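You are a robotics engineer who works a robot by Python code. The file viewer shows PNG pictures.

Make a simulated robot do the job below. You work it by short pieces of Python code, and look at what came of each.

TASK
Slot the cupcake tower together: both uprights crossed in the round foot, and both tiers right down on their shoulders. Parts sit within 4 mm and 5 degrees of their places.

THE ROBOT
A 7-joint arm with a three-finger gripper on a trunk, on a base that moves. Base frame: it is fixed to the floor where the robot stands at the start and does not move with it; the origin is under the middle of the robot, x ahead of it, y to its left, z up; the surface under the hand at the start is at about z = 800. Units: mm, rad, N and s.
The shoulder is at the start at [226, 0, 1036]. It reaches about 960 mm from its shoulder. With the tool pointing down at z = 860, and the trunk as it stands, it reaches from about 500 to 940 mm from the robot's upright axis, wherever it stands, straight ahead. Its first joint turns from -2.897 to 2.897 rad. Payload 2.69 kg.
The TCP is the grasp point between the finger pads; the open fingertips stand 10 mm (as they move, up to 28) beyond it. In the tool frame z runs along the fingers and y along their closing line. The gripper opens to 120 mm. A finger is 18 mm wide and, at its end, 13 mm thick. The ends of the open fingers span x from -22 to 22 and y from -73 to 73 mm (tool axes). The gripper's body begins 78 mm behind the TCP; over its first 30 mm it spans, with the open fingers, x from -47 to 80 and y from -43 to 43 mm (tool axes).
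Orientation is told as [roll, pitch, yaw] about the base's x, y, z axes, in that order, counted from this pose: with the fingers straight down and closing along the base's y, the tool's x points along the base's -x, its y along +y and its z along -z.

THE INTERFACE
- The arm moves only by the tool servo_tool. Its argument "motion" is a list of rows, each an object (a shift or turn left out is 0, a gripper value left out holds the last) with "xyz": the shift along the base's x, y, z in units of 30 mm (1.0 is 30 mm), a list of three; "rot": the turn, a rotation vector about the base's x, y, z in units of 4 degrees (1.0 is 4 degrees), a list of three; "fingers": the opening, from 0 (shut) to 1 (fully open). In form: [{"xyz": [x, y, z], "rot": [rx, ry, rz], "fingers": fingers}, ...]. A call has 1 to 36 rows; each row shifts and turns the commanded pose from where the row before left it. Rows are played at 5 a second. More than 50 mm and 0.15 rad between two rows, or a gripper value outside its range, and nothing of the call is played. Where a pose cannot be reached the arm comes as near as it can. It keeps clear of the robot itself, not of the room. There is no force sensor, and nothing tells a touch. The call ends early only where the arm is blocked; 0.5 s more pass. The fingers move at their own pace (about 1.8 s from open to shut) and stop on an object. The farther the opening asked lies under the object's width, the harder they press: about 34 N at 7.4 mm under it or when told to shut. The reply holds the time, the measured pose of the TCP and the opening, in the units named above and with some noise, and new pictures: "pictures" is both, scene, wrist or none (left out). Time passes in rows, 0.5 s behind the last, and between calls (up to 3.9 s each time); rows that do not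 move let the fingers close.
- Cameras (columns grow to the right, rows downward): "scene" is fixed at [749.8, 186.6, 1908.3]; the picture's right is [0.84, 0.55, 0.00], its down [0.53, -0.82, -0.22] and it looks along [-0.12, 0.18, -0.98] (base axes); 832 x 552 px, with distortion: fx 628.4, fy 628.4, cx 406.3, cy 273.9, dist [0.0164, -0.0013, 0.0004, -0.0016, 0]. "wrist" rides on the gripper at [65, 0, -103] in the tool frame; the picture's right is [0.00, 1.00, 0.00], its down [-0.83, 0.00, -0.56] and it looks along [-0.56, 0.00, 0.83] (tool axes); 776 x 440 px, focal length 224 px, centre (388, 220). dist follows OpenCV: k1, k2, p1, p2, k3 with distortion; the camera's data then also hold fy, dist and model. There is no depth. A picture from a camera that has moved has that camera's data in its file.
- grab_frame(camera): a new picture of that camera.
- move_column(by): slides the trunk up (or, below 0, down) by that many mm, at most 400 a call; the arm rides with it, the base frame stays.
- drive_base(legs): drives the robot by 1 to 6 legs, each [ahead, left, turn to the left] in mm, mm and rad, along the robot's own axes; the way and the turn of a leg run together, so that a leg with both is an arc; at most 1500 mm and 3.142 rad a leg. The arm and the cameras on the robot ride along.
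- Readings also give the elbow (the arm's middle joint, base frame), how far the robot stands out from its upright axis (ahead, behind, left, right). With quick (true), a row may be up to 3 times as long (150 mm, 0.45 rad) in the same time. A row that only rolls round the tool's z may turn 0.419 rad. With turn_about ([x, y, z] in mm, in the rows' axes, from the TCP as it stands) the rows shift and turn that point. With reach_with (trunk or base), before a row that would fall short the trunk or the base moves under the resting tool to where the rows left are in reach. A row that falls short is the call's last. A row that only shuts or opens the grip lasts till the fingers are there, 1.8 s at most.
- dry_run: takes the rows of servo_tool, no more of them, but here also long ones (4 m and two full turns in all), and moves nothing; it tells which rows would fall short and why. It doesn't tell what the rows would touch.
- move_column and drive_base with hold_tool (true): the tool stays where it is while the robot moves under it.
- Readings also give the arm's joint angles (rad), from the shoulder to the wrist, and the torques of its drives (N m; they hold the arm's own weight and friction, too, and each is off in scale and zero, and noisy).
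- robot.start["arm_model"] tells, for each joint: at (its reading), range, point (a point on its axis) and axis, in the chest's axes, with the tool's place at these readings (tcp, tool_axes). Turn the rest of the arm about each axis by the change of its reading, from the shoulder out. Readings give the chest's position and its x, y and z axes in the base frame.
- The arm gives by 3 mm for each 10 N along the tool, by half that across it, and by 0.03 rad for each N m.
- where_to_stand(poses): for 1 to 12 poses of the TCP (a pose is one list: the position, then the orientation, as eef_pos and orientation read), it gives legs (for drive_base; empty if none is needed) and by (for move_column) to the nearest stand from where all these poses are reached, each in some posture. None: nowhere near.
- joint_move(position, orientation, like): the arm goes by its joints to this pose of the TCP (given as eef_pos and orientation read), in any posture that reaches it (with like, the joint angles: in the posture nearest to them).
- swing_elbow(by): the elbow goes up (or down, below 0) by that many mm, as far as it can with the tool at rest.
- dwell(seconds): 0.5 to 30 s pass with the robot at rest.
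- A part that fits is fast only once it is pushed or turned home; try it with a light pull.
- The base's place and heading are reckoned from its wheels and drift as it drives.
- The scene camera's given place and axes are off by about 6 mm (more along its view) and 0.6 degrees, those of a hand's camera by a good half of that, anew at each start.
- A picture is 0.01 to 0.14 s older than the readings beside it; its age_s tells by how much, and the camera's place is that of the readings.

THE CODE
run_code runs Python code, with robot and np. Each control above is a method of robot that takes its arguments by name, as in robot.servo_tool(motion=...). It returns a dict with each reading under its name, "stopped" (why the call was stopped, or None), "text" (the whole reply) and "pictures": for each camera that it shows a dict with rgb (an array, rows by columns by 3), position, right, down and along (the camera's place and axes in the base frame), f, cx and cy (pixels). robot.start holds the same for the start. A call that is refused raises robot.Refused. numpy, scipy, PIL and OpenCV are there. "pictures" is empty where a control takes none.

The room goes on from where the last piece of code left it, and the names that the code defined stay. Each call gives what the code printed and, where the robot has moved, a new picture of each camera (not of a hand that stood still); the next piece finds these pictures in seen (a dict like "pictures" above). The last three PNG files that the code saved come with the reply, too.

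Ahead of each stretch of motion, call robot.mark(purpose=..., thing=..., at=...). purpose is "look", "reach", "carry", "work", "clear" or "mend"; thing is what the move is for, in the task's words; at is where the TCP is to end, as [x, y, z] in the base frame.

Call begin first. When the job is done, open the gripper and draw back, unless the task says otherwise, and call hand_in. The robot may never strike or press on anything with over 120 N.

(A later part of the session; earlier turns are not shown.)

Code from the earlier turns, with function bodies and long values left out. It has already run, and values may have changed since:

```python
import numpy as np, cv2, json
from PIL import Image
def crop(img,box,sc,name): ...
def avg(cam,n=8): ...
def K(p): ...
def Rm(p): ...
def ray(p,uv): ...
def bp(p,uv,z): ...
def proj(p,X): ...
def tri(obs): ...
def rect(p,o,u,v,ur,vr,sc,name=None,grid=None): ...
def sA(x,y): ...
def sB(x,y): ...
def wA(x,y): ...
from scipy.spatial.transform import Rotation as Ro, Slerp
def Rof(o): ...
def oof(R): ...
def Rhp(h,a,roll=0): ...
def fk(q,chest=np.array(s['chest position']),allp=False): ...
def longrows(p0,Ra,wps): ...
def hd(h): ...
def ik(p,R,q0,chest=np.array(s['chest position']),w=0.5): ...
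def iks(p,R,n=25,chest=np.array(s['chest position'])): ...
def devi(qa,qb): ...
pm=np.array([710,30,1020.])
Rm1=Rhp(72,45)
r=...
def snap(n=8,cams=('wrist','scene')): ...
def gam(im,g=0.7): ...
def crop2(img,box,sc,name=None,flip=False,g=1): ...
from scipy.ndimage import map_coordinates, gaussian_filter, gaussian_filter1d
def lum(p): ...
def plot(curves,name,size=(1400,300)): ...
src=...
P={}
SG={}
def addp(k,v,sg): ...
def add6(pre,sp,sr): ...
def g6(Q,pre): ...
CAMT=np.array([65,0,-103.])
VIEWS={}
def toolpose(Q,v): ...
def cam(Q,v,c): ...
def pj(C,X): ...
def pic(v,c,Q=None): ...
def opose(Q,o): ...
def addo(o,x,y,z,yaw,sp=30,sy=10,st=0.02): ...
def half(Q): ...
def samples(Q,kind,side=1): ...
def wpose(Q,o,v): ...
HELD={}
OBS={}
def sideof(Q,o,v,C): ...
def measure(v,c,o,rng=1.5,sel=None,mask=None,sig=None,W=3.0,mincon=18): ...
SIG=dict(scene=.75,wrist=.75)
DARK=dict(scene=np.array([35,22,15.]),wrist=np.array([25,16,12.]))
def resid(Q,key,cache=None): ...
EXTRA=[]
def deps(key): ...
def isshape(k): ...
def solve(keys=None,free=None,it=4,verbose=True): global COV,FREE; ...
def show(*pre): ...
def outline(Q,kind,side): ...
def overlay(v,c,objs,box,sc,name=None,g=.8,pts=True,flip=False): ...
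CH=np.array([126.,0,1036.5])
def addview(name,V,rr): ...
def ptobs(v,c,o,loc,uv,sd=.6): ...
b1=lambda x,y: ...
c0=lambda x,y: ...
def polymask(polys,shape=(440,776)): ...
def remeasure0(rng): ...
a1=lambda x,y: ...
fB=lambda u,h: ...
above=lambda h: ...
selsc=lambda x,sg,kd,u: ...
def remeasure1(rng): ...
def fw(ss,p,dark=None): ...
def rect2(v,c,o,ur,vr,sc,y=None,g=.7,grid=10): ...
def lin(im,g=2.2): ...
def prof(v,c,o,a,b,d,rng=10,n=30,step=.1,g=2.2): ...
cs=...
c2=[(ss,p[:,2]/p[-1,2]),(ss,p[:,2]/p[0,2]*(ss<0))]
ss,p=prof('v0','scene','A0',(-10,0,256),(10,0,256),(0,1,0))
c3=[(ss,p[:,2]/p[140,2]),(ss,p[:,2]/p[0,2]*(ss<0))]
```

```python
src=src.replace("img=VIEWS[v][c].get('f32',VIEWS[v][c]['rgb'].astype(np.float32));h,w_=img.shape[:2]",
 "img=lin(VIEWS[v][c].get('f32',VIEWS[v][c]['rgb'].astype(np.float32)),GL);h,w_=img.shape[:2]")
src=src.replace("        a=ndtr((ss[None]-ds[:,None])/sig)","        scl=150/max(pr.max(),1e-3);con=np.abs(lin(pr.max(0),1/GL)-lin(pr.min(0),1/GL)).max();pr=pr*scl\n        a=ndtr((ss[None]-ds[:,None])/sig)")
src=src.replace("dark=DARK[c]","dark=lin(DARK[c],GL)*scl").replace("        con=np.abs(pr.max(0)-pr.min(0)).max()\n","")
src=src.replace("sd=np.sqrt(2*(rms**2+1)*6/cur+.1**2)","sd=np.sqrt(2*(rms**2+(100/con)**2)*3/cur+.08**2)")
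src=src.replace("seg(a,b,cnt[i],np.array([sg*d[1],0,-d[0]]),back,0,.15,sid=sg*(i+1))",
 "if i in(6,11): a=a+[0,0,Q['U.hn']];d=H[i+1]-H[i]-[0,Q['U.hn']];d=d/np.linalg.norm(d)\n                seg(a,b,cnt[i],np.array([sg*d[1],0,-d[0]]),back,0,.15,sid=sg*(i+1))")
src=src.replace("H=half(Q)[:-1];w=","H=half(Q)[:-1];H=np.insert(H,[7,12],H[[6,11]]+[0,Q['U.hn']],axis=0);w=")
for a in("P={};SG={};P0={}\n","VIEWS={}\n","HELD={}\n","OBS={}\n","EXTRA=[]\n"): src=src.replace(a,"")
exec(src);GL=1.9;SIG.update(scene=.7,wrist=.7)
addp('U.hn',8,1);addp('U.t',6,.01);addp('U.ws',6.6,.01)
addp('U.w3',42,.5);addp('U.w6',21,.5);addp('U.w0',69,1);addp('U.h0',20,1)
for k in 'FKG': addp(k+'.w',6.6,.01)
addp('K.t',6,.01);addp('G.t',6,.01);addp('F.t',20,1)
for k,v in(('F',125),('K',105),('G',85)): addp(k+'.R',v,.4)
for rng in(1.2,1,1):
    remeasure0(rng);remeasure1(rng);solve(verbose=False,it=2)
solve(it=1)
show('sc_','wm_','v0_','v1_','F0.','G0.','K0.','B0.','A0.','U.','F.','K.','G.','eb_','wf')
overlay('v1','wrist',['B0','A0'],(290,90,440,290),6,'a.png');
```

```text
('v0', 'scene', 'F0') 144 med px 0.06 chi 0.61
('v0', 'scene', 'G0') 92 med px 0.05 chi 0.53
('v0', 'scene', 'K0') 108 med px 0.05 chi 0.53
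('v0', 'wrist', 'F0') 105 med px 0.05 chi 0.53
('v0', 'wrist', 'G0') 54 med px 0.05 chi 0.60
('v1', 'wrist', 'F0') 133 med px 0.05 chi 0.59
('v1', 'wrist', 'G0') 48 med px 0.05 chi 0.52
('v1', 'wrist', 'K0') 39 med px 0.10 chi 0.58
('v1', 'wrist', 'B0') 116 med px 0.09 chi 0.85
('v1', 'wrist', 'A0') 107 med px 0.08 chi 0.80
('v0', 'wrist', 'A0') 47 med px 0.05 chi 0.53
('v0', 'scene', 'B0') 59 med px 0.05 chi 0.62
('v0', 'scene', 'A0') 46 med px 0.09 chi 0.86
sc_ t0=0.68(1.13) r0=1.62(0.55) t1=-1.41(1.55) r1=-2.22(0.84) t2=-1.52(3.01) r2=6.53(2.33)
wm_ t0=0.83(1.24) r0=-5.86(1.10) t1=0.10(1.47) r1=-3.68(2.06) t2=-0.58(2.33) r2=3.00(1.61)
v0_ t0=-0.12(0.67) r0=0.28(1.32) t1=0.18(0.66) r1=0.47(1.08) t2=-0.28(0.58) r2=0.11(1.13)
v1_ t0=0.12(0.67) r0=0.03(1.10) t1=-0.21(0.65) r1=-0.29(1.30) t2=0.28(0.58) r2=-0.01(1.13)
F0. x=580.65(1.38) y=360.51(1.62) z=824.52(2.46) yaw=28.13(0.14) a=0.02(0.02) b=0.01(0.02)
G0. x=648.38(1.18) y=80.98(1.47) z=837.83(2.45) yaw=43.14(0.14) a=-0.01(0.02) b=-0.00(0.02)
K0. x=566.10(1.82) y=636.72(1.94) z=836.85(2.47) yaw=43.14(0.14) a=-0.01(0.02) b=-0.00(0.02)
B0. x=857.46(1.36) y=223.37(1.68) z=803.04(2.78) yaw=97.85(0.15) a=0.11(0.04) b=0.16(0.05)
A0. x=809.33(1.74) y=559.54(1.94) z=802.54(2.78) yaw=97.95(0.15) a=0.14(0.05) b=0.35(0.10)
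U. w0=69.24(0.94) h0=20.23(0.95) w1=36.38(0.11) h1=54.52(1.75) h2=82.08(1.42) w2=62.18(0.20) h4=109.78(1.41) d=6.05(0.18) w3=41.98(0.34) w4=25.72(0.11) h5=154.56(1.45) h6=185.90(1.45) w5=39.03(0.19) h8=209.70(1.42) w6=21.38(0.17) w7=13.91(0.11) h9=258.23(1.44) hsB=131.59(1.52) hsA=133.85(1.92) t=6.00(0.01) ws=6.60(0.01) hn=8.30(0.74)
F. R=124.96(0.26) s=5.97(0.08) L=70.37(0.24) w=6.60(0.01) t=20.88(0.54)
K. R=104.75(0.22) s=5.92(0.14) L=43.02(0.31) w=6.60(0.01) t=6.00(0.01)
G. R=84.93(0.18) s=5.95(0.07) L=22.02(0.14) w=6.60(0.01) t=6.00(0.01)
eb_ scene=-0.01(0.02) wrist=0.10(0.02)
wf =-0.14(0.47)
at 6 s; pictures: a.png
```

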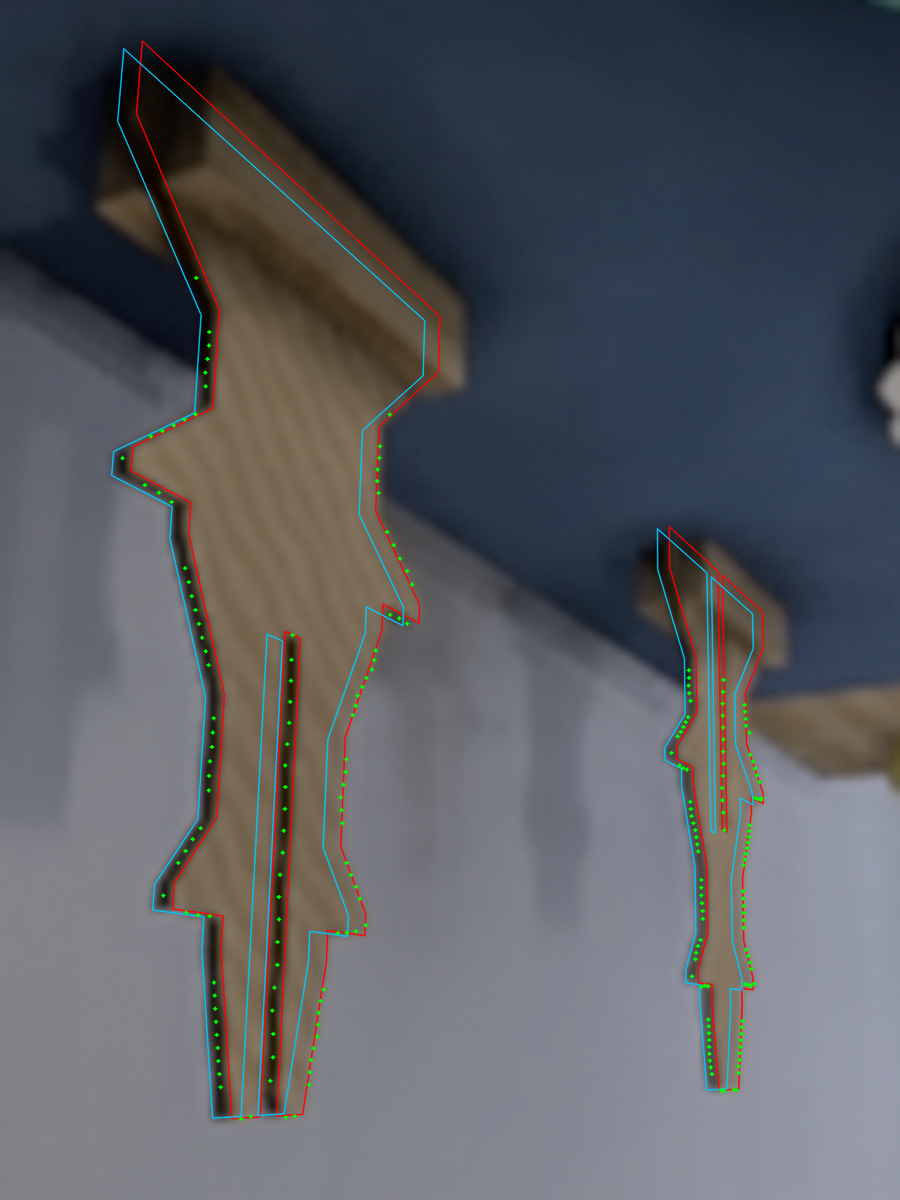

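```python
from scipy.interpolate import PchipInterpolator, CubicSpline
CMD=[pm.copy(),Rm1.copy(),1.0]
def plan(wps,vmax=32,wmax=.11,fingers=None,fr=(0,1),nmin=2,smooth=True,start=None):
    p0_,R0_=(CMD[0],CMD[1]) if start is None else start
    ps=np.array([p0_]+[w[0] for w in wps],float);Rs=[R0_]+[w[1] for w in wps]
    rv=np.array([Ro.from_matrix(R@R0_.T).as_rotvec() for R in Rs])
    d=np.maximum(np.linalg.norm(np.diff(ps,axis=0),axis=1)/vmax,np.linalg.norm(np.diff(rv,axis=0),axis=1)/wmax)+1e-6
    t=np.r_[0,np.cumsum(d)];Y=np.c_[ps,rv]
    f=PchipInterpolator(t,Y) if smooth and len(wps)>1 else (lambda x:np.array([np.interp(x,t,Y[:,k]) for k in range(6)]).T)
    n=max(nmin,int(np.ceil(t[-1]+2)));v=np.minimum(1,np.minimum(np.arange(n)+.6,n-np.arange(n)-.4)/2.5);x=np.cumsum(v)/v.sum()*t[-1]
    y=f(x);out=[(a[:3],Ro.from_rotvec(a[3:]).as_matrix()@R0_) for a in y];out[-1]=(ps[-1],Rs[-1])
    rows=longrows(p0_,R0_,out)
    if fingers is not None:
        for i,rw in enumerate(rows):
            k=np.clip(((i+1)/n-fr[0])/(fr[1]-fr[0]),0,1)
            if k>0: rw['fingers']=float(CMD[2]+(fingers-CMD[2])*k)
    return rows,out
def clean(rows): return [{k:([float(x) for x in v] if k!='fingers' else float(v)) for k,v in rw.items()} for rw in rows]
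LOG=[]
def play(rows,**kw):
    global r
    r=robot.servo_tool(motion=clean(rows),**kw)
    for rw in rows:
        CMD[0]=CMD[0]+30*np.array(rw.get('xyz',[0,0,0.]));CMD[1]=Ro.from_rotvec(np.array(rw.get('rot',[0,0,0.]))*np.radians(4)).as_matrix()@CMD[1]
        if 'fingers' in rw: CMD[2]=rw['fingers']
    report();return r
def report():
    ch=CH+[0,0,0];X,Rt=fk(np.array(r['joint angles']),ch);LOG.append((CMD[0].copy(),CMD[1].copy(),r))
    print('t',r['t'],'stopped',r['stopped'],'| cmd',CMD[0].round(2),'eef-cmd',(r['eef_pos']-CMD[0]).round(1),'fk-cmd',(X-CMD[0]).round(2),'rot mrad',(1e3*Ro.from_matrix(Rt@CMD[1].T).as_rotvec()).round(1),(1e3*Ro.from_matrix(Rof(r['orientation'])@CMD[1].T).as_rotvec()).round(1))
    print('  grip',r['grip_width'],'q',r['joint angles'],'tq',r['joint torques'],'elbow',r['elbow'],'chest',r['chest position'],r['trunk travel left (down, up)'])
    if r['stopped'] or 'short' in r['text']: print(r['text'])
def dry(rows): print(len(rows),robot.dry_run(motion=clean(rows))['text'])
def grasp_upright(o,u=-42,h=111,a=45):
    O,R=opose(P,o);return O+R@np.array([u,0,h]),Rhp(P[o+'.yaw'],a)
gB,RB=grasp_upright('B0');preB=gB-70*RB[:,2];print(gB,preB)
rows,path=plan([(preB-45*RB[:,2]+[-35,-3,0],Rhp(93,45)),(preB,RB)],fingers=.3,fr=(0,.8))
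dry(rows)
robot.mark(purpose='reach',thing='upright with the slot at its top',at=list(map(float,gB)))
play(rows);
```

```text
[863.3702 182.0934 914.1539] [870.1279 133.0594 963.6514]
9 every row is in reach
t 8.0 stopped None | cmd [870.13 133.06 963.65] eef-cmd [-0.5 -0.3  1.2] fk-cmd [ 0.07 -1.07 -0.78] rot mrad [-1.3 -0.6 -3.3] [-0.7  2.  -0.6]
  grip 35.6 q [0.508, 1.595, -1.311, 0.942, 2.18, -1.532, -1.21] tq [-0.01, 16.02, 5.14, 1.39, 0.8, 0.41, 0.08] elbow [556.6, -144.3, 1055.3] chest [125.4, 1.2, 1038.9] [-613.0, 0.0]
at 8 s; pictures: scene, wrist
```

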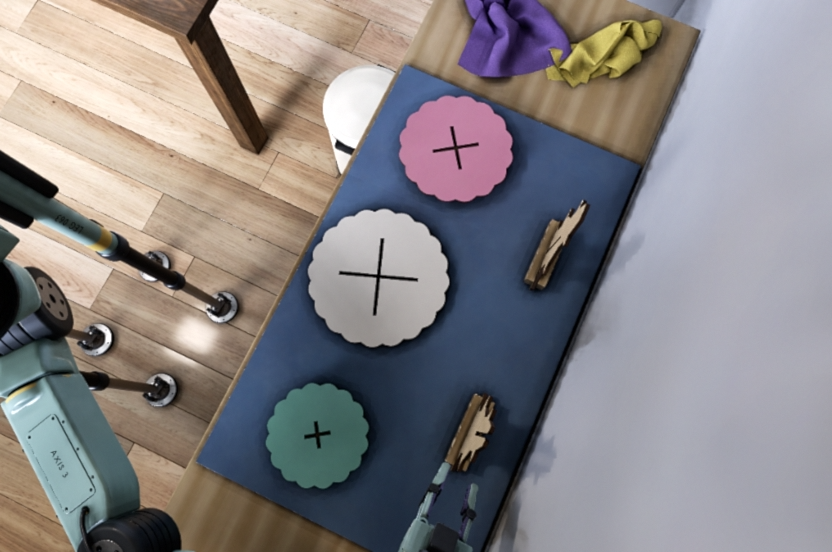

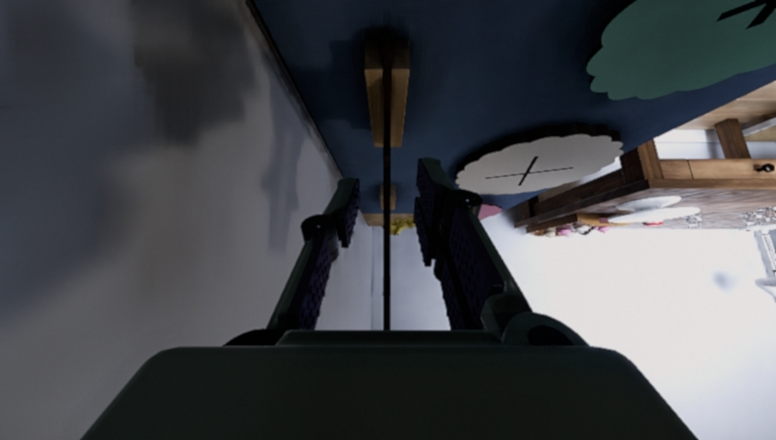

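```python
src=src.replace("    x1,x2,t,n,kd,sg=samples(P,o[0],side);X1=O+x1@R.T;X2=O+x2@R.T;T=t@R.T;N=n@R.T\n",
"    x1,x2,t,n,kd,sg=samples(P,o[0],side);X1=O+x1@R.T;X2=O+x2@R.T;T=t@R.T;N=n@R.T\n"
"    vis=np.ones(len(x1),bool)\n"
"    if edgeon:\n"
"        dv=C['position']-X1;dv/=np.linalg.norm(dv,axis=1,keepdims=True);vis=((dv*N).sum(1)>.3)&(kd==0);N=np.tile(-side*R[:,1],(len(x1),1))\n")
src=src.replace("W=3.0,mincon=18)","W=3.0,mincon=18,edgeon=False)").replace("    if sel is not None: ok&=","    ok&=vis\n    if sel is not None: ok&=").replace("wide=wi>5 and kd[i]==0","wide=wi>5 and kd[i]==0 and not edgeon")
exec(src);SIG.update(scene=.7,wrist=.7);DARK['wrist']=np.array([14,10,8.])
V2=snap();addview('v2',V2,r)
M36=polymask([[(413,154),(443,154),(457,184),(485,188),(490,230),(535,305),(590,340),(776,440),(0,440),(220,338),(262,322),(296,240),(296,212),(322,208),(335,174),(364,174),(364,230),(340,262),(322,326),(445,326),(415,262)]])
def rm2(rng):
    for o in('F0','G0'): measure('v2','wrist',o,rng,mask=M36,mincon=12)
    measure('v2','wrist','B0',rng,mask=M36,edgeon=True,sel=lambda x,sg,kd,u:(sg<0)&(x[:,2]>24),mincon=12)
for rng in(2,1):
    rm2(rng);solve(verbose=False,it=2)
solve(it=1)
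show('sc_','wm_','v0_','v1_','v2_','F0.','G0.','B0.','A0.','eb_','wf')
overlay('v2','wrist',['B0','A0','F0','G0'],(330,0,776,340),3,'a.png',g=.6);
crop2(V2['wrist']['rgb'],(350,10,425,110),10,'b.png',g=.45)
crop2(V2['scene']['rgb'],(380,430,520,552),7,'c.png',g=.7)
```

```text
('v0', 'scene', 'F0') 144 med px 0.05 chi 0.59
('v0', 'scene', 'G0') 92 med px 0.05 chi 0.52
('v0', 'scene', 'K0') 108 med px 0.05 chi 0.52
('v0', 'wrist', 'F0') 105 med px 0.05 chi 0.56
('v0', 'wrist', 'G0') 54 med px 0.05 chi 0.60
('v1', 'wrist', 'F0') 133 med px 0.06 chi 0.59
('v1', 'wrist', 'G0') 48 med px 0.04 chi 0.47
('v1', 'wrist', 'K0') 39 med px 0.10 chi 0.63
('v1', 'wrist', 'B0') 116 med px 0.10 chi 0.90
('v1', 'wrist', 'A0') 107 med px 0.08 chi 0.84
('v0', 'wrist', 'A0') 47 med px 0.05 chi 0.54
('v0', 'scene', 'B0') 59 med px 0.07 chi 0.77
('v0', 'scene', 'A0') 46 med px 0.08 chi 0.82
('v2', 'wrist', 'F0') 123 med px 0.08 chi 0.76
('v2', 'wrist', 'G0') 36 med px 0.05 chi 0.46
('v2', 'wrist', 'B0') 34 med px 0.13 chi 1.41
sc_ t0=-0.30(0.88) r0=1.15(0.50) t1=-1.34(1.09) r1=-2.85(0.67) t2=-1.09(2.85) r2=7.33(1.95)
wm_ t0=0.85(1.13) r0=-5.88(0.91) t1=0.18(1.16) r1=-4.64(1.85) t2=-0.51(2.05) r2=3.40(1.21)
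v0_ t0=-0.25(0.66) r0=-0.20(1.24) t1=0.21(0.65) r1=0.52(0.92) t2=-0.55(0.53) r2=0.02(0.97)
v1_ t0=0.00(0.53) r0=0.34(0.89) t1=0.03(0.48) r1=-0.17(0.98) t2=0.00(0.45) r2=-0.33(0.89)
v2_ t0=0.25(0.57) r0=-0.22(0.90) t1=-0.26(0.58) r1=0.04(0.98) t2=0.55(0.45) r2=0.78(0.91)
F0. x=580.14(1.06) y=360.78(1.10) z=824.25(2.13) yaw=28.17(0.12) a=0.01(0.02) b=0.01(0.02)
G0. x=648.07(0.99) y=81.31(1.03) z=837.51(2.12) yaw=43.18(0.12) a=-0.01(0.02) b=-0.00(0.02)
B0. x=857.23(1.12) y=224.01(1.13) z=802.71(2.52) yaw=98.00(0.13) a=0.03(0.03) b=0.08(0.04)
A0. x=808.75(1.35) y=560.23(1.37) z=802.30(2.52) yaw=98.02(0.13) a=0.09(0.04) b=0.25(0.10)
eb_ scene=-0.01(0.02) wrist=0.10(0.02)
wf =-0.20(0.44)
at 8 s; pictures: a.png, b.png, c.png
```

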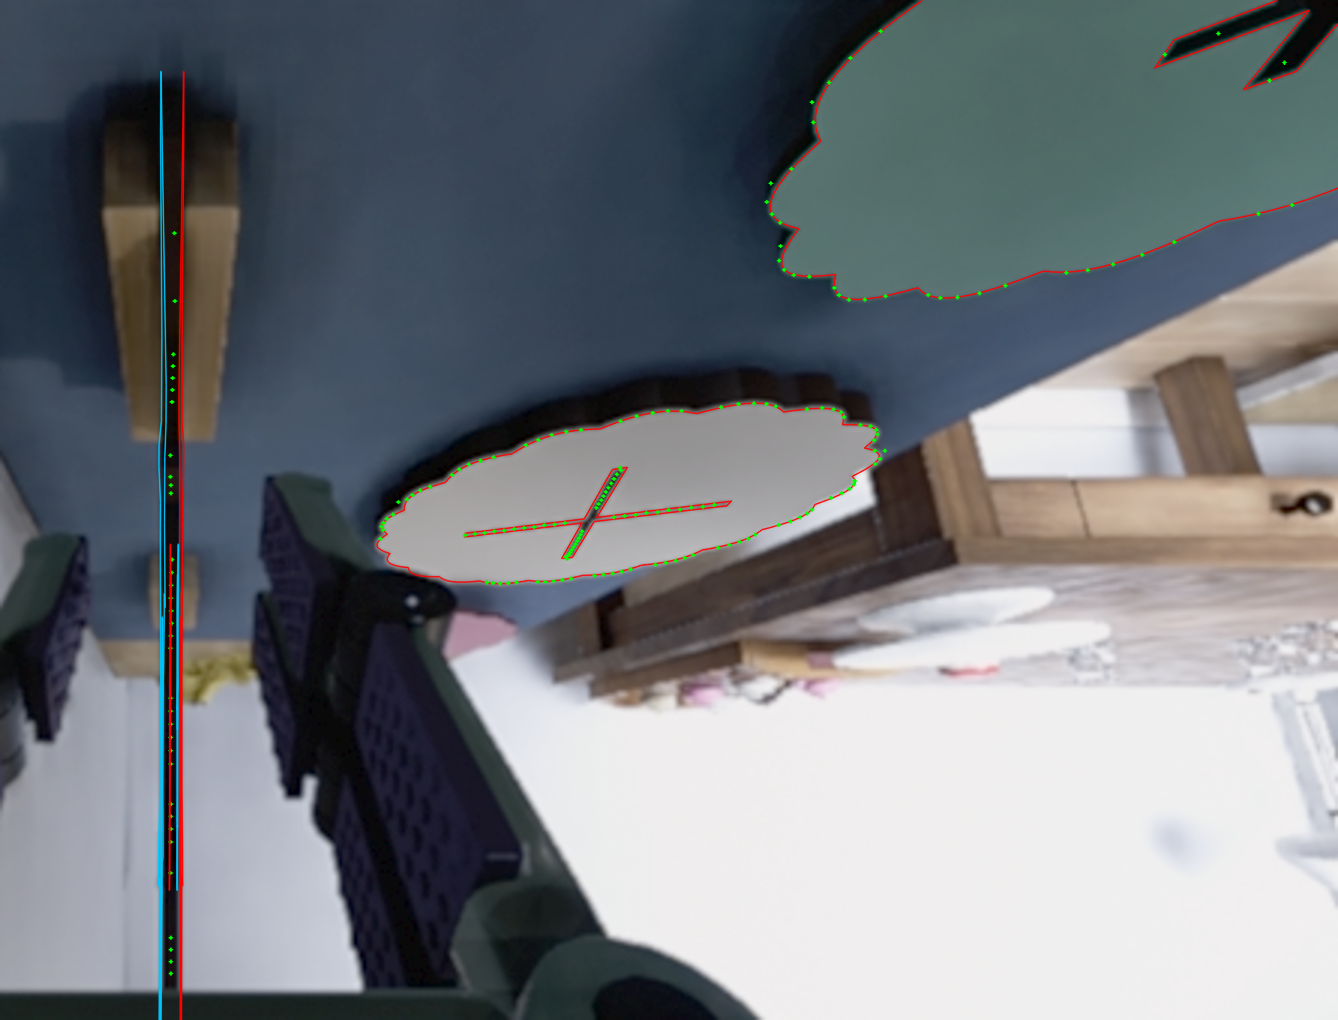

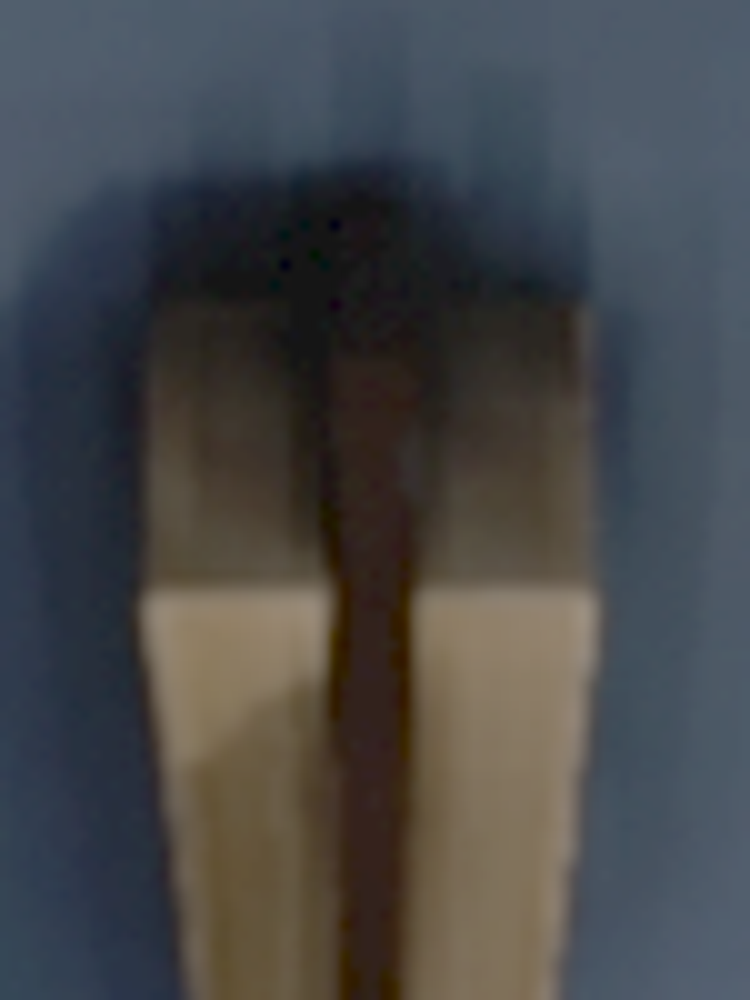

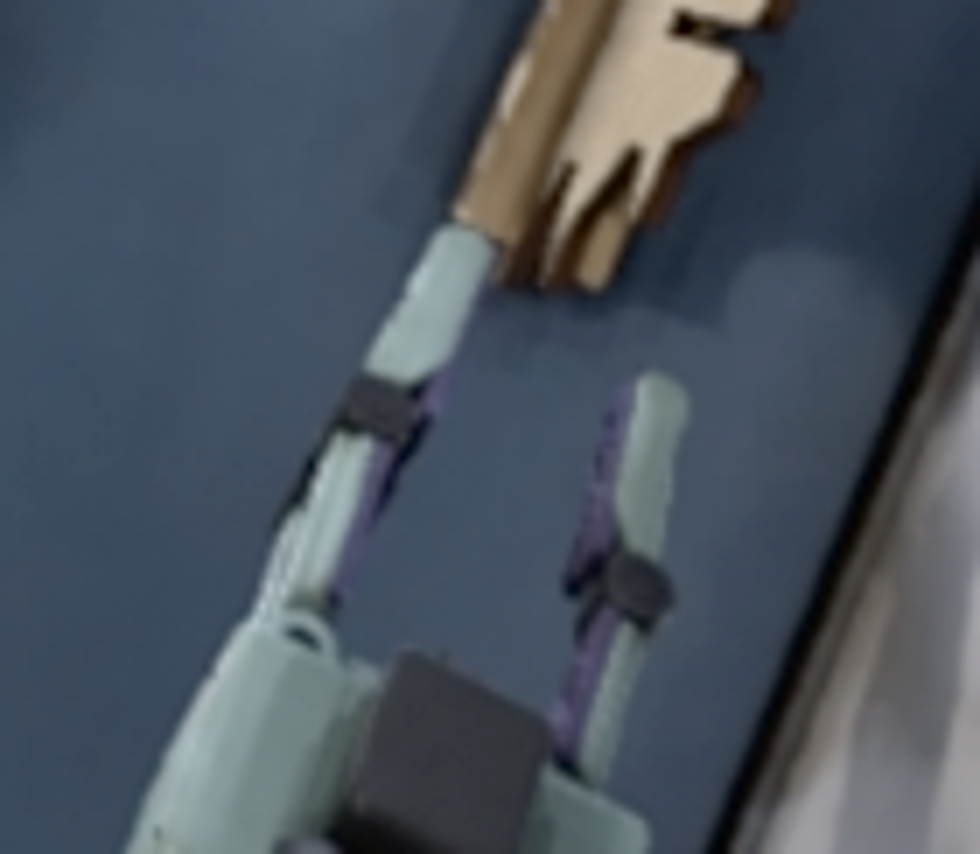

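```python
X,Rt=toolpose(P,'v2');O,R=opose(P,'B0')
print('true-cmd',X-CMD[0],1e3*Ro.from_matrix(Rt@CMD[1].T).as_rotvec(),'plate in tool',Rt.T@(O+R@[-42,0,111]-X),Rt.T@R[:,1])
off=X-CMD[0]
gB,RB=grasp_upright('B0');tgt=gB-off*0.7+RB[:,1]*-0.3
rows,_=plan([(tgt,RB)],vmax=20,fingers=.2,fr=(0,1))
rows+=[dict(fingers=0.0),dict()]
rows[-1]=dict(xyz=[0,0,0])
play(rows);
```

```text
true-cmd [ 0.1146 -0.8793  0.8479] [-1.2219  0.7898 -1.1783] plate in tool [-0.1999  0.2026 71.8644] [ 0.0031  1.     -0.0024]
t 10.7 stopped None | cmd [863.32 183.24 913.18] eef-cmd [ 0.3 -2.1  0.9] fk-cmd [ 0.28 -0.47 -0.73] rot mrad [-2.3 -0.5 -1.8] [-2.5  0.4 -1.7]
  grip 6.0 q [0.473, 1.524, -1.354, 1.025, 2.136, -1.414, -1.173] tq [-0.25, 15.09, 5.61, 0.95, 0.8, 0.27, 0.04] elbow [564.8, -134.1, 1028.0] chest [125.5, 1.2, 1038.9] [-613.0, 0.0]
at 11 s; pictures: scene, wrist
```

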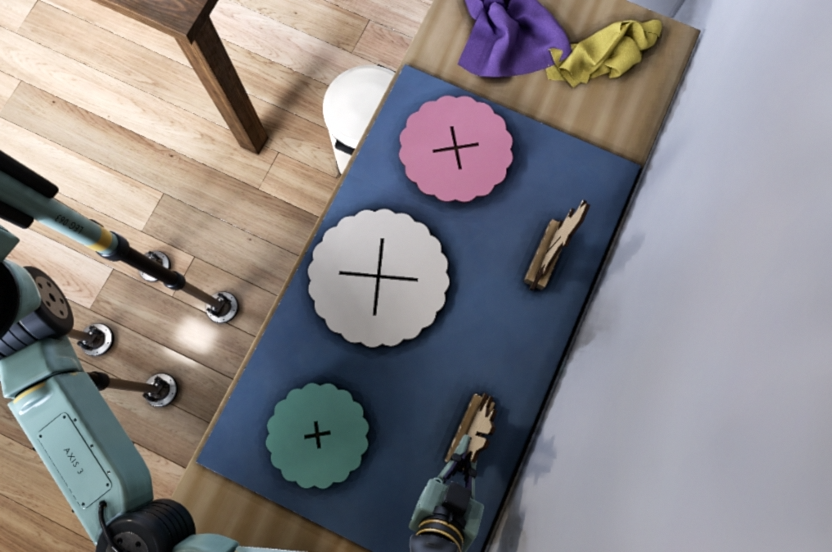

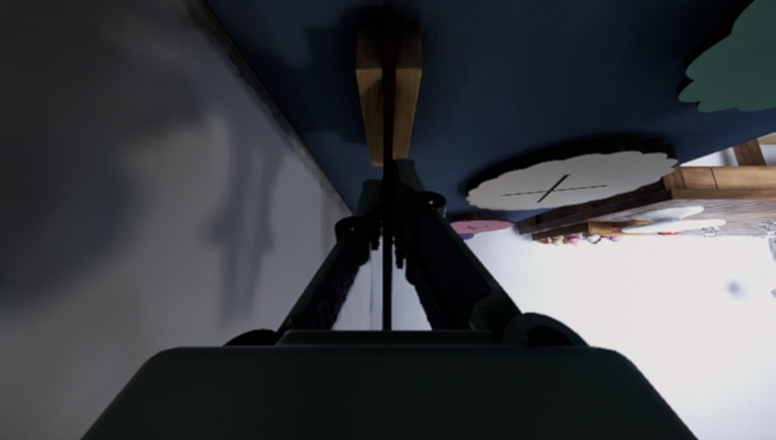

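```python
V3=snap(12);addview('v3',V3,r)
M6=polymask([[(390,154),(420,154),(426,186),(448,192),(452,225),(525,308),(590,340),(776,440),(0,440),(220,338),(275,322),(332,245),(332,215),(352,210),(358,176),(380,176)]])
M6e=M6.copy();M6e[280:324,378:398]=False
def addheld(o,v,src_o,sp=1.5,sr=8):
    X,Rt=toolpose(P,v);O,R=opose(P,src_o);HELD[o]=(Rt.T@(O-X),Rt.T@R);add6(o+'_',sp,sr)
for o in('F0','G0','K0'): measure('v3','wrist',o,2,mask=M6,mincon=10)
solve(verbose=False,it=2)
for o in('F0','G0','K0'): measure('v3','wrist',o,1,mask=M6,mincon=10)
solve(verbose=False,it=2)
addheld('Bh','v3','B0');print(HELD['Bh'])
for rng in(1.5,1):
    measure('v3','wrist','Bh',rng,mask=M6e,edgeon=True,sel=lambda x,sg,kd,u:(sg<0)&(x[:,2]>24),mincon=10)
    measure('v3','scene','Bh',rng,sel=lambda x,sg,kd,u:(x[:,2]>50)&np.isin(sg,(7,12,13,30,31,-13)),W=2)
    solve(verbose=False,it=2)
solve(it=1,keys=None,verbose=False)
for k in OBS:
    if k[0]=='v3': print(k,len(OBS[k]['d']),np.median(np.abs(resid(P,k)*OBS[k]['d'][:,6])).round(2))
show('wm_','v3_','F0.','B0.','Bh_')
overlay('v3','wrist',['Bh','F0','G0','K0'],(330,0,776,340),3,'a.png',g=.55);
crop2(V3['wrist']['rgb'],(345,0,435,110),9,'b.png',g=.4)
overlay('v3','scene',['Bh'],(410,380,510,510),8,'c.png',g=.7);
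```

```text
(array([ 48.0309,   0.9794, 108.6247]), array([[-0.7074,  0.002 , -0.7068],
       [ 0.0033,  1.    , -0.0004],
       [ 0.7068, -0.0026, -0.7074]]))
('v3', 'wrist', 'F0') 142 0.09
('v3', 'wrist', 'G0') 21 0.07
('v3', 'wrist', 'K0') 67 0.14
('v3', 'wrist', 'Bh') 7 0.02
('v3', 'scene', 'Bh') 42 0.02
wm_ t0=1.04(0.90) r0=-5.22(0.79) t1=0.10(0.83) r1=-5.09(1.68) t2=-0.06(1.36) r2=3.75(1.00)
v3_ t0=0.18(0.44) r0=1.11(0.77) t1=-0.12(0.44) r1=-0.21(0.82) t2=0.23(0.39) r2=-0.59(0.79)
F0. x=579.71(0.79) y=361.09(0.81) z=823.86(1.49) yaw=28.22(0.10) a=0.03(0.02) b=0.01(0.02)
B0. x=857.11(0.84) y=224.51(0.81) z=801.86(1.51) yaw=98.05(0.11) a=0.02(0.03) b=0.05(0.04)
Bh_ t0=0.09(0.75) r0=3.78(0.96) t1=0.21(0.78) r1=-0.52(1.18) t2=0.43(1.29) r2=0.70(2.77)
at 11 s; pictures: a.png, b.png, c.png
```

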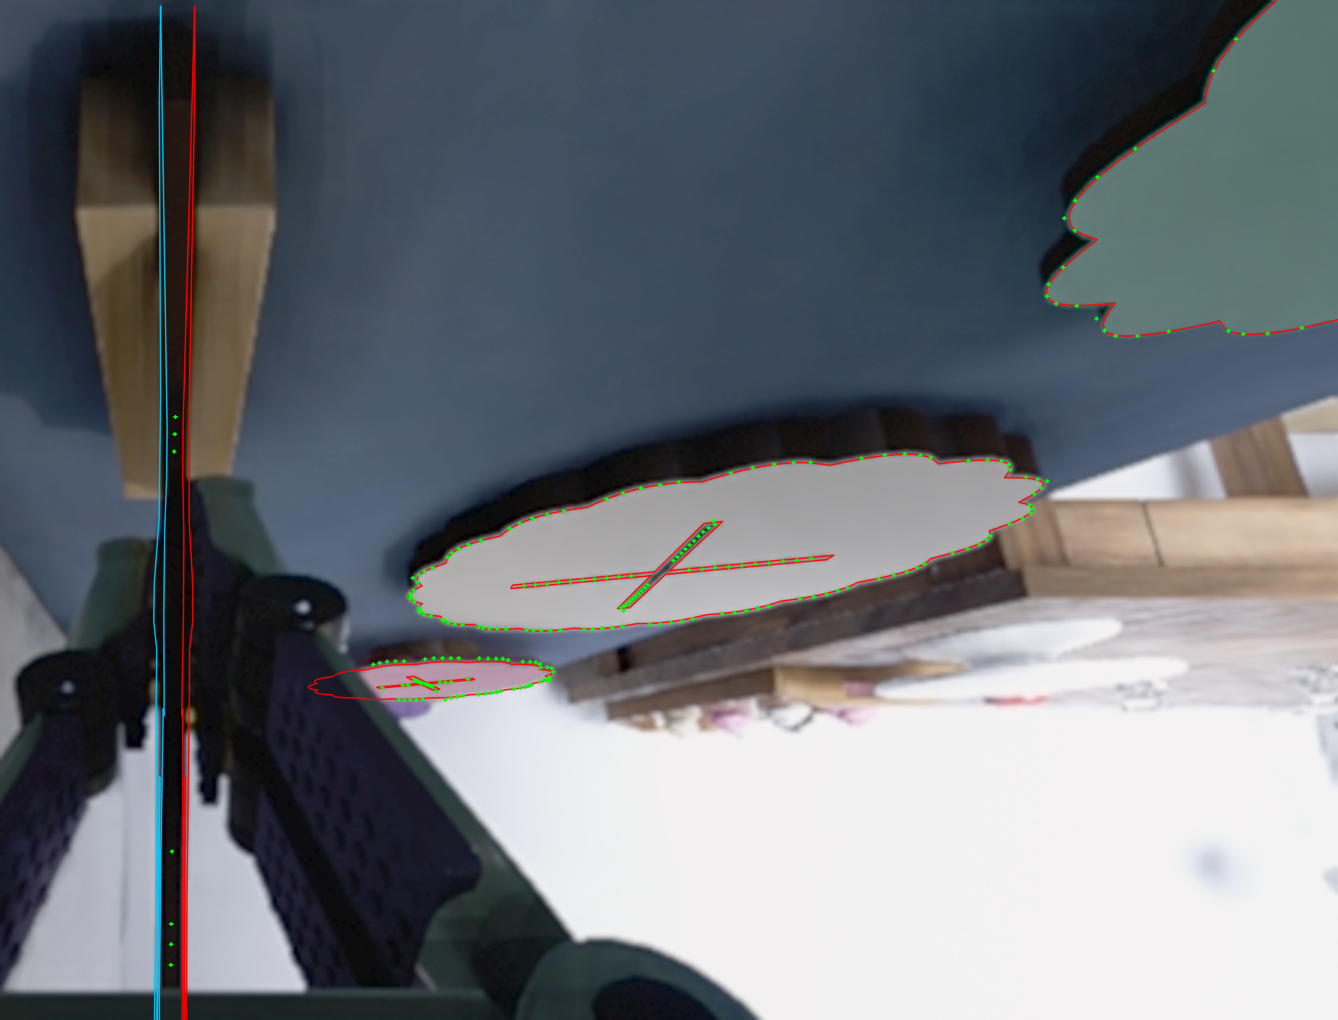

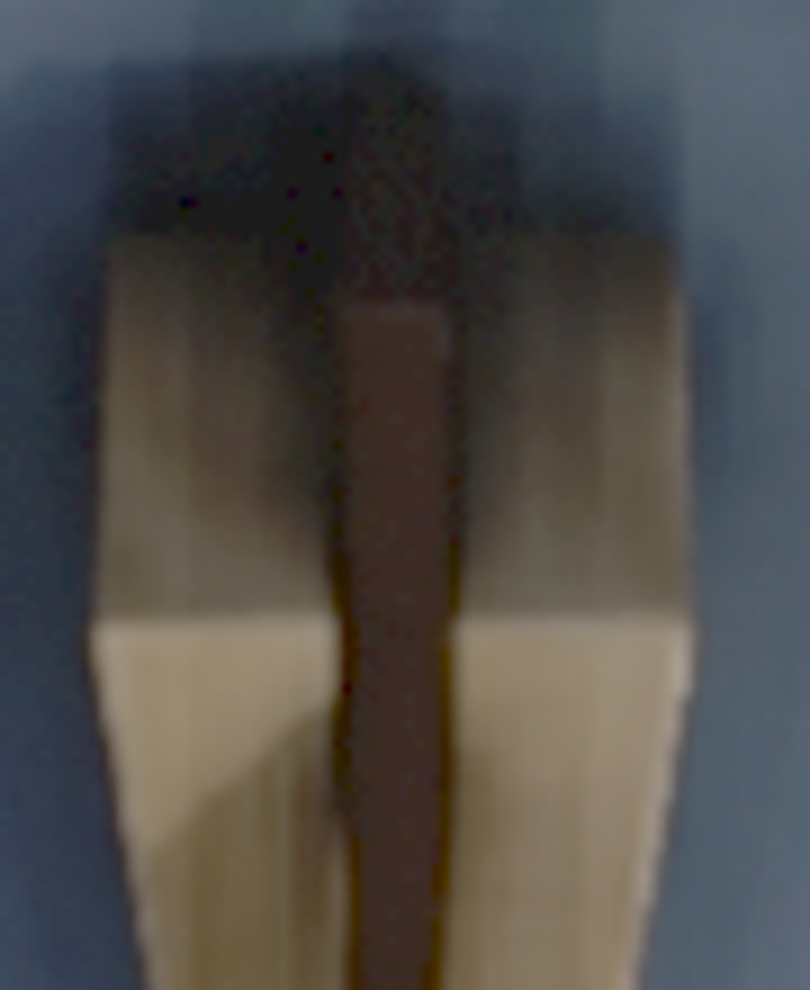

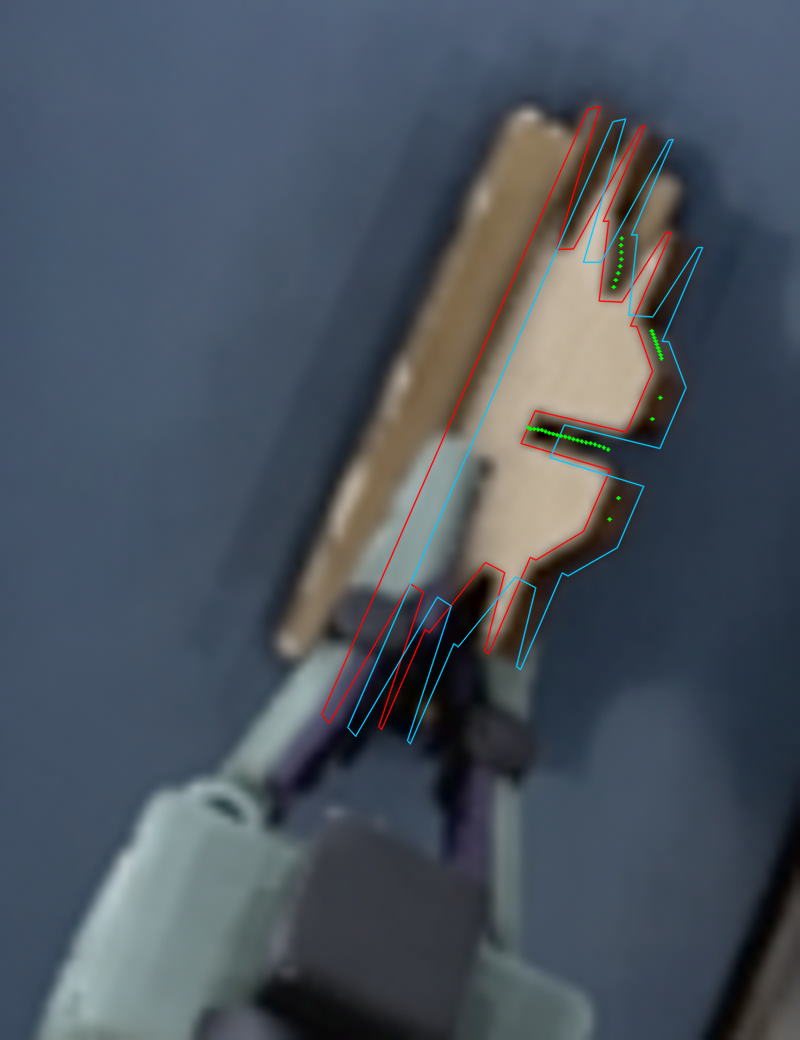

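```python
def heldrel(o):
    t,R=g6(P,o+'_');t0,Rr=HELD[o];return t0+Rr@t,Rr@R
def tool_for(o,O,R):
    t,Rr=heldrel(o);Rt=R@Rr.T;return O-Rt@t,Rt
def Rz(d): return Ro.from_euler('z',d,degrees=True).as_matrix()
F,_=opose(P,'F0')
hov,Rh=tool_for('Bh',F+[0,0,10],Rz(P['F0.yaw']+90));print(hov,oof(Rh))
c=CMD[0].copy();Rc=CMD[1].copy()
rows,path=plan([(c+[0,0,42],Rc),(c+[-15,5,68],Rc),((c+hov)/2+[0,0,55],Rhp(108,45)),(hov+[10,-5,22],Rh),(hov,Rh)],vmax=26)
print(np.array([p for p,_ in path]).round(1));dry(rows)
robot.mark(purpose='carry',thing='upright with the slot at its top',at=list(map(float,hov-[0,0,31])))
play(rows);
```

```text
[600.4597 323.6131 944.247 ] [-0.0059 -0.7845  2.0635]
[[863.3 183.2 919.6]
 [863.3 183.2 936.1]
 [862.6 183.4 960.3]
 [848.5 188.2 981.2]
 [831.3 196.  982.2]
 [810.4 207.4 982.9]
 [787.1 221.1 983.3]
 [763.  235.5 983.6]
 [739.6 249.1 983.7]
 [716.9 261.6 983.5]
 [692.5 274.9 982.3]
 [667.8 288.3 980. ]
 [644.4 300.8 976.5]
 [624.3 311.4 971.7]
 [609.1 319.3 965.2]
 [602.5 322.6 950.7]
 [600.5 323.6 944.2]]
17 every row is in reach
t 14.6 stopped None | cmd [600.46 323.61 944.25] eef-cmd [-3.1  1.   1.7] fk-cmd [-2.66  0.31  3.86] rot mrad [-0.1 -3.3 -0.3] [ 0.6 -2.1  2.3]
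  grip 6.0 q [0.539, 1.557, -1.358, 1.854, 2.15, -1.196, -0.791] tq [-0.61, 10.58, 6.35, -0.74, 0.64, 0.71, 0.0] elbow [552.6, -157.5, 1035.7] chest [126.6, -0.3, 1034.1] [-613.0, 0.0]
at 15 s; pictures: scene, wrist
```

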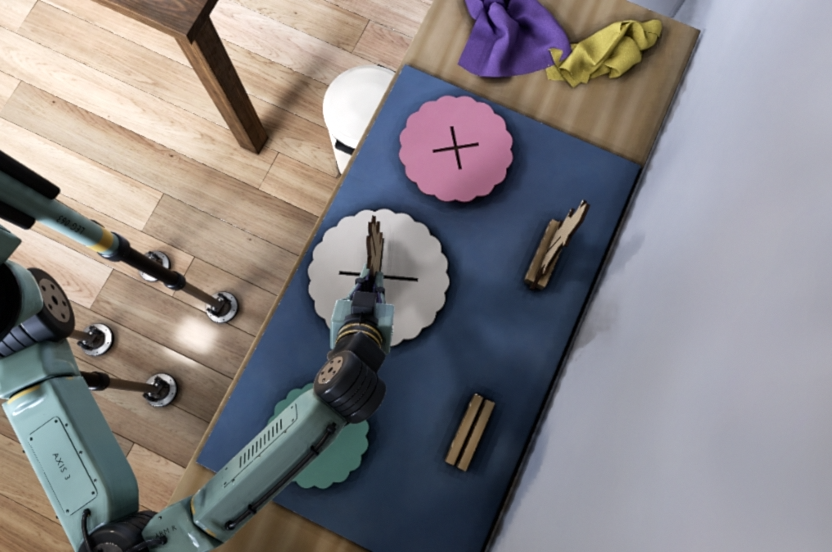

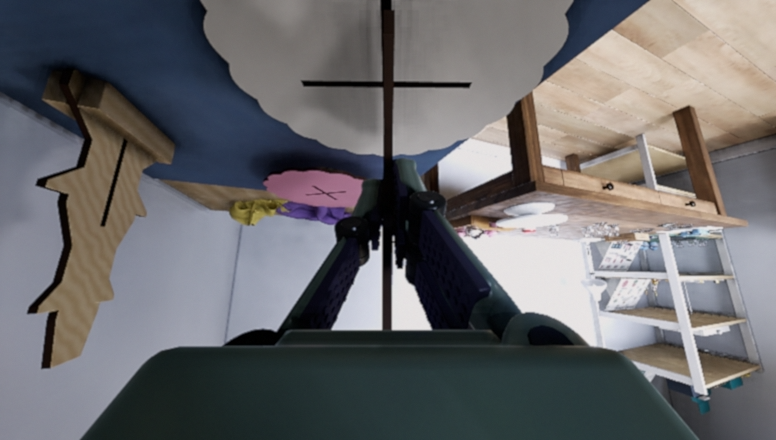

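```python
V4=snap(12);addview('v4',V4,r)
w=V4['wrist'];print('cam-implied tcp - cmd',w['position']-CMD[1]@CAMT-CMD[0],seen['wrist']['position']-CMD[1]@CAMT-CMD[0],r['pictures'].keys())
for i in range(3): SG['v4_t%d'%i]=1.5
SG['v4_t2']=2
MB=M6.copy();MB[:170,378:399]=True
MA=polymask([[(35,60),(100,60),(185,140),(185,170),(160,172),(85,125),(40,110)]])
for rng in(3,1.5,1):
    measure('v4','wrist','F0',rng,mask=MB,mincon=10)
    if rng<3:
        measure('v4','wrist','K0',rng,mask=MB,mincon=10)
        measure('v4','wrist','A0',rng,mask=MB,mincon=10,sel=above(48))
    measure('v4','wrist','Bh',rng,mask=M6e,edgeon=True,sel=lambda x,sg,kd,u:(sg<0),mincon=10)
    solve(verbose=False,it=2)
def rep(v):
    for k in OBS:
        if k[0]==v and len(OBS[k]['d']): print(k,len(OBS[k]['d']),np.median(np.abs(resid(P,k)*OBS[k]['d'][:,6])).round(2))
rep('v4');show('wm_','v4_','F0.','A0.','Bh_','U.')
X,Rt=toolpose(P,'v4');print('true-cmd',X-CMD[0])
overlay('v4','wrist',['Bh','F0','A0','K0'],(10,0,600,380),2.5,'a.png',g=.7);
crop2(V4['wrist']['rgb'],(345,0,435,110),9,'b.png',g=.5)
overlay('v4','scene',['Bh','F0'],(320,200,440,330),8,'c.png',g=.7);
```

```text
cam-implied tcp - cmd [-2.6006  0.8161  1.9726] [-2.6006  0.8161  1.9726] dict_keys([])
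('v4', 'wrist', 'F0') 75 0.06
('v4', 'wrist', 'Bh') 15 0.09
('v4', 'wrist', 'K0') 79 0.1
('v4', 'wrist', 'A0') 108 0.07
wm_ t0=1.21(0.85) r0=-5.32(0.70) t1=0.22(0.78) r1=-4.68(1.60) t2=0.16(1.31) r2=3.34(0.89)
v4_ t0=-0.06(0.63) r0=-0.30(0.70) t1=0.58(0.65) r1=0.94(0.74) t2=-1.80(0.38) r2=-0.92(0.72)
F0. x=579.82(0.77) y=360.99(0.76) z=823.67(1.43) yaw=28.19(0.10) a=0.02(0.01) b=0.01(0.02)
A0. x=808.17(1.04) y=560.27(1.03) z=800.53(1.44) yaw=98.18(0.11) a=0.15(0.03) b=0.30(0.04)
Bh_ t0=0.12(0.73) r0=3.57(0.81) t1=0.33(0.74) r1=-0.61(1.12) t2=0.69(1.27) r2=5.19(2.14)
U. w0=69.59(0.91) h0=20.14(0.94) w1=36.08(0.08) h1=56.24(1.46) h2=83.11(1.21) w2=61.93(0.14) h4=110.95(1.20) d=5.87(0.11) w3=42.19(0.33) w4=26.00(0.07) h5=154.79(1.21) h6=187.13(1.21) w5=39.02(0.11) h8=210.93(1.20) w6=21.45(0.15) w7=14.02(0.07) h9=259.73(1.21) hsB=132.89(1.33) hsA=135.06(1.79) t=6.00(0.01) ws=6.60(0.01) hn=8.52(0.72)
true-cmd [-2.7764  1.1861  0.9918]
at 15 s; pictures: a.png, b.png, c.png
```

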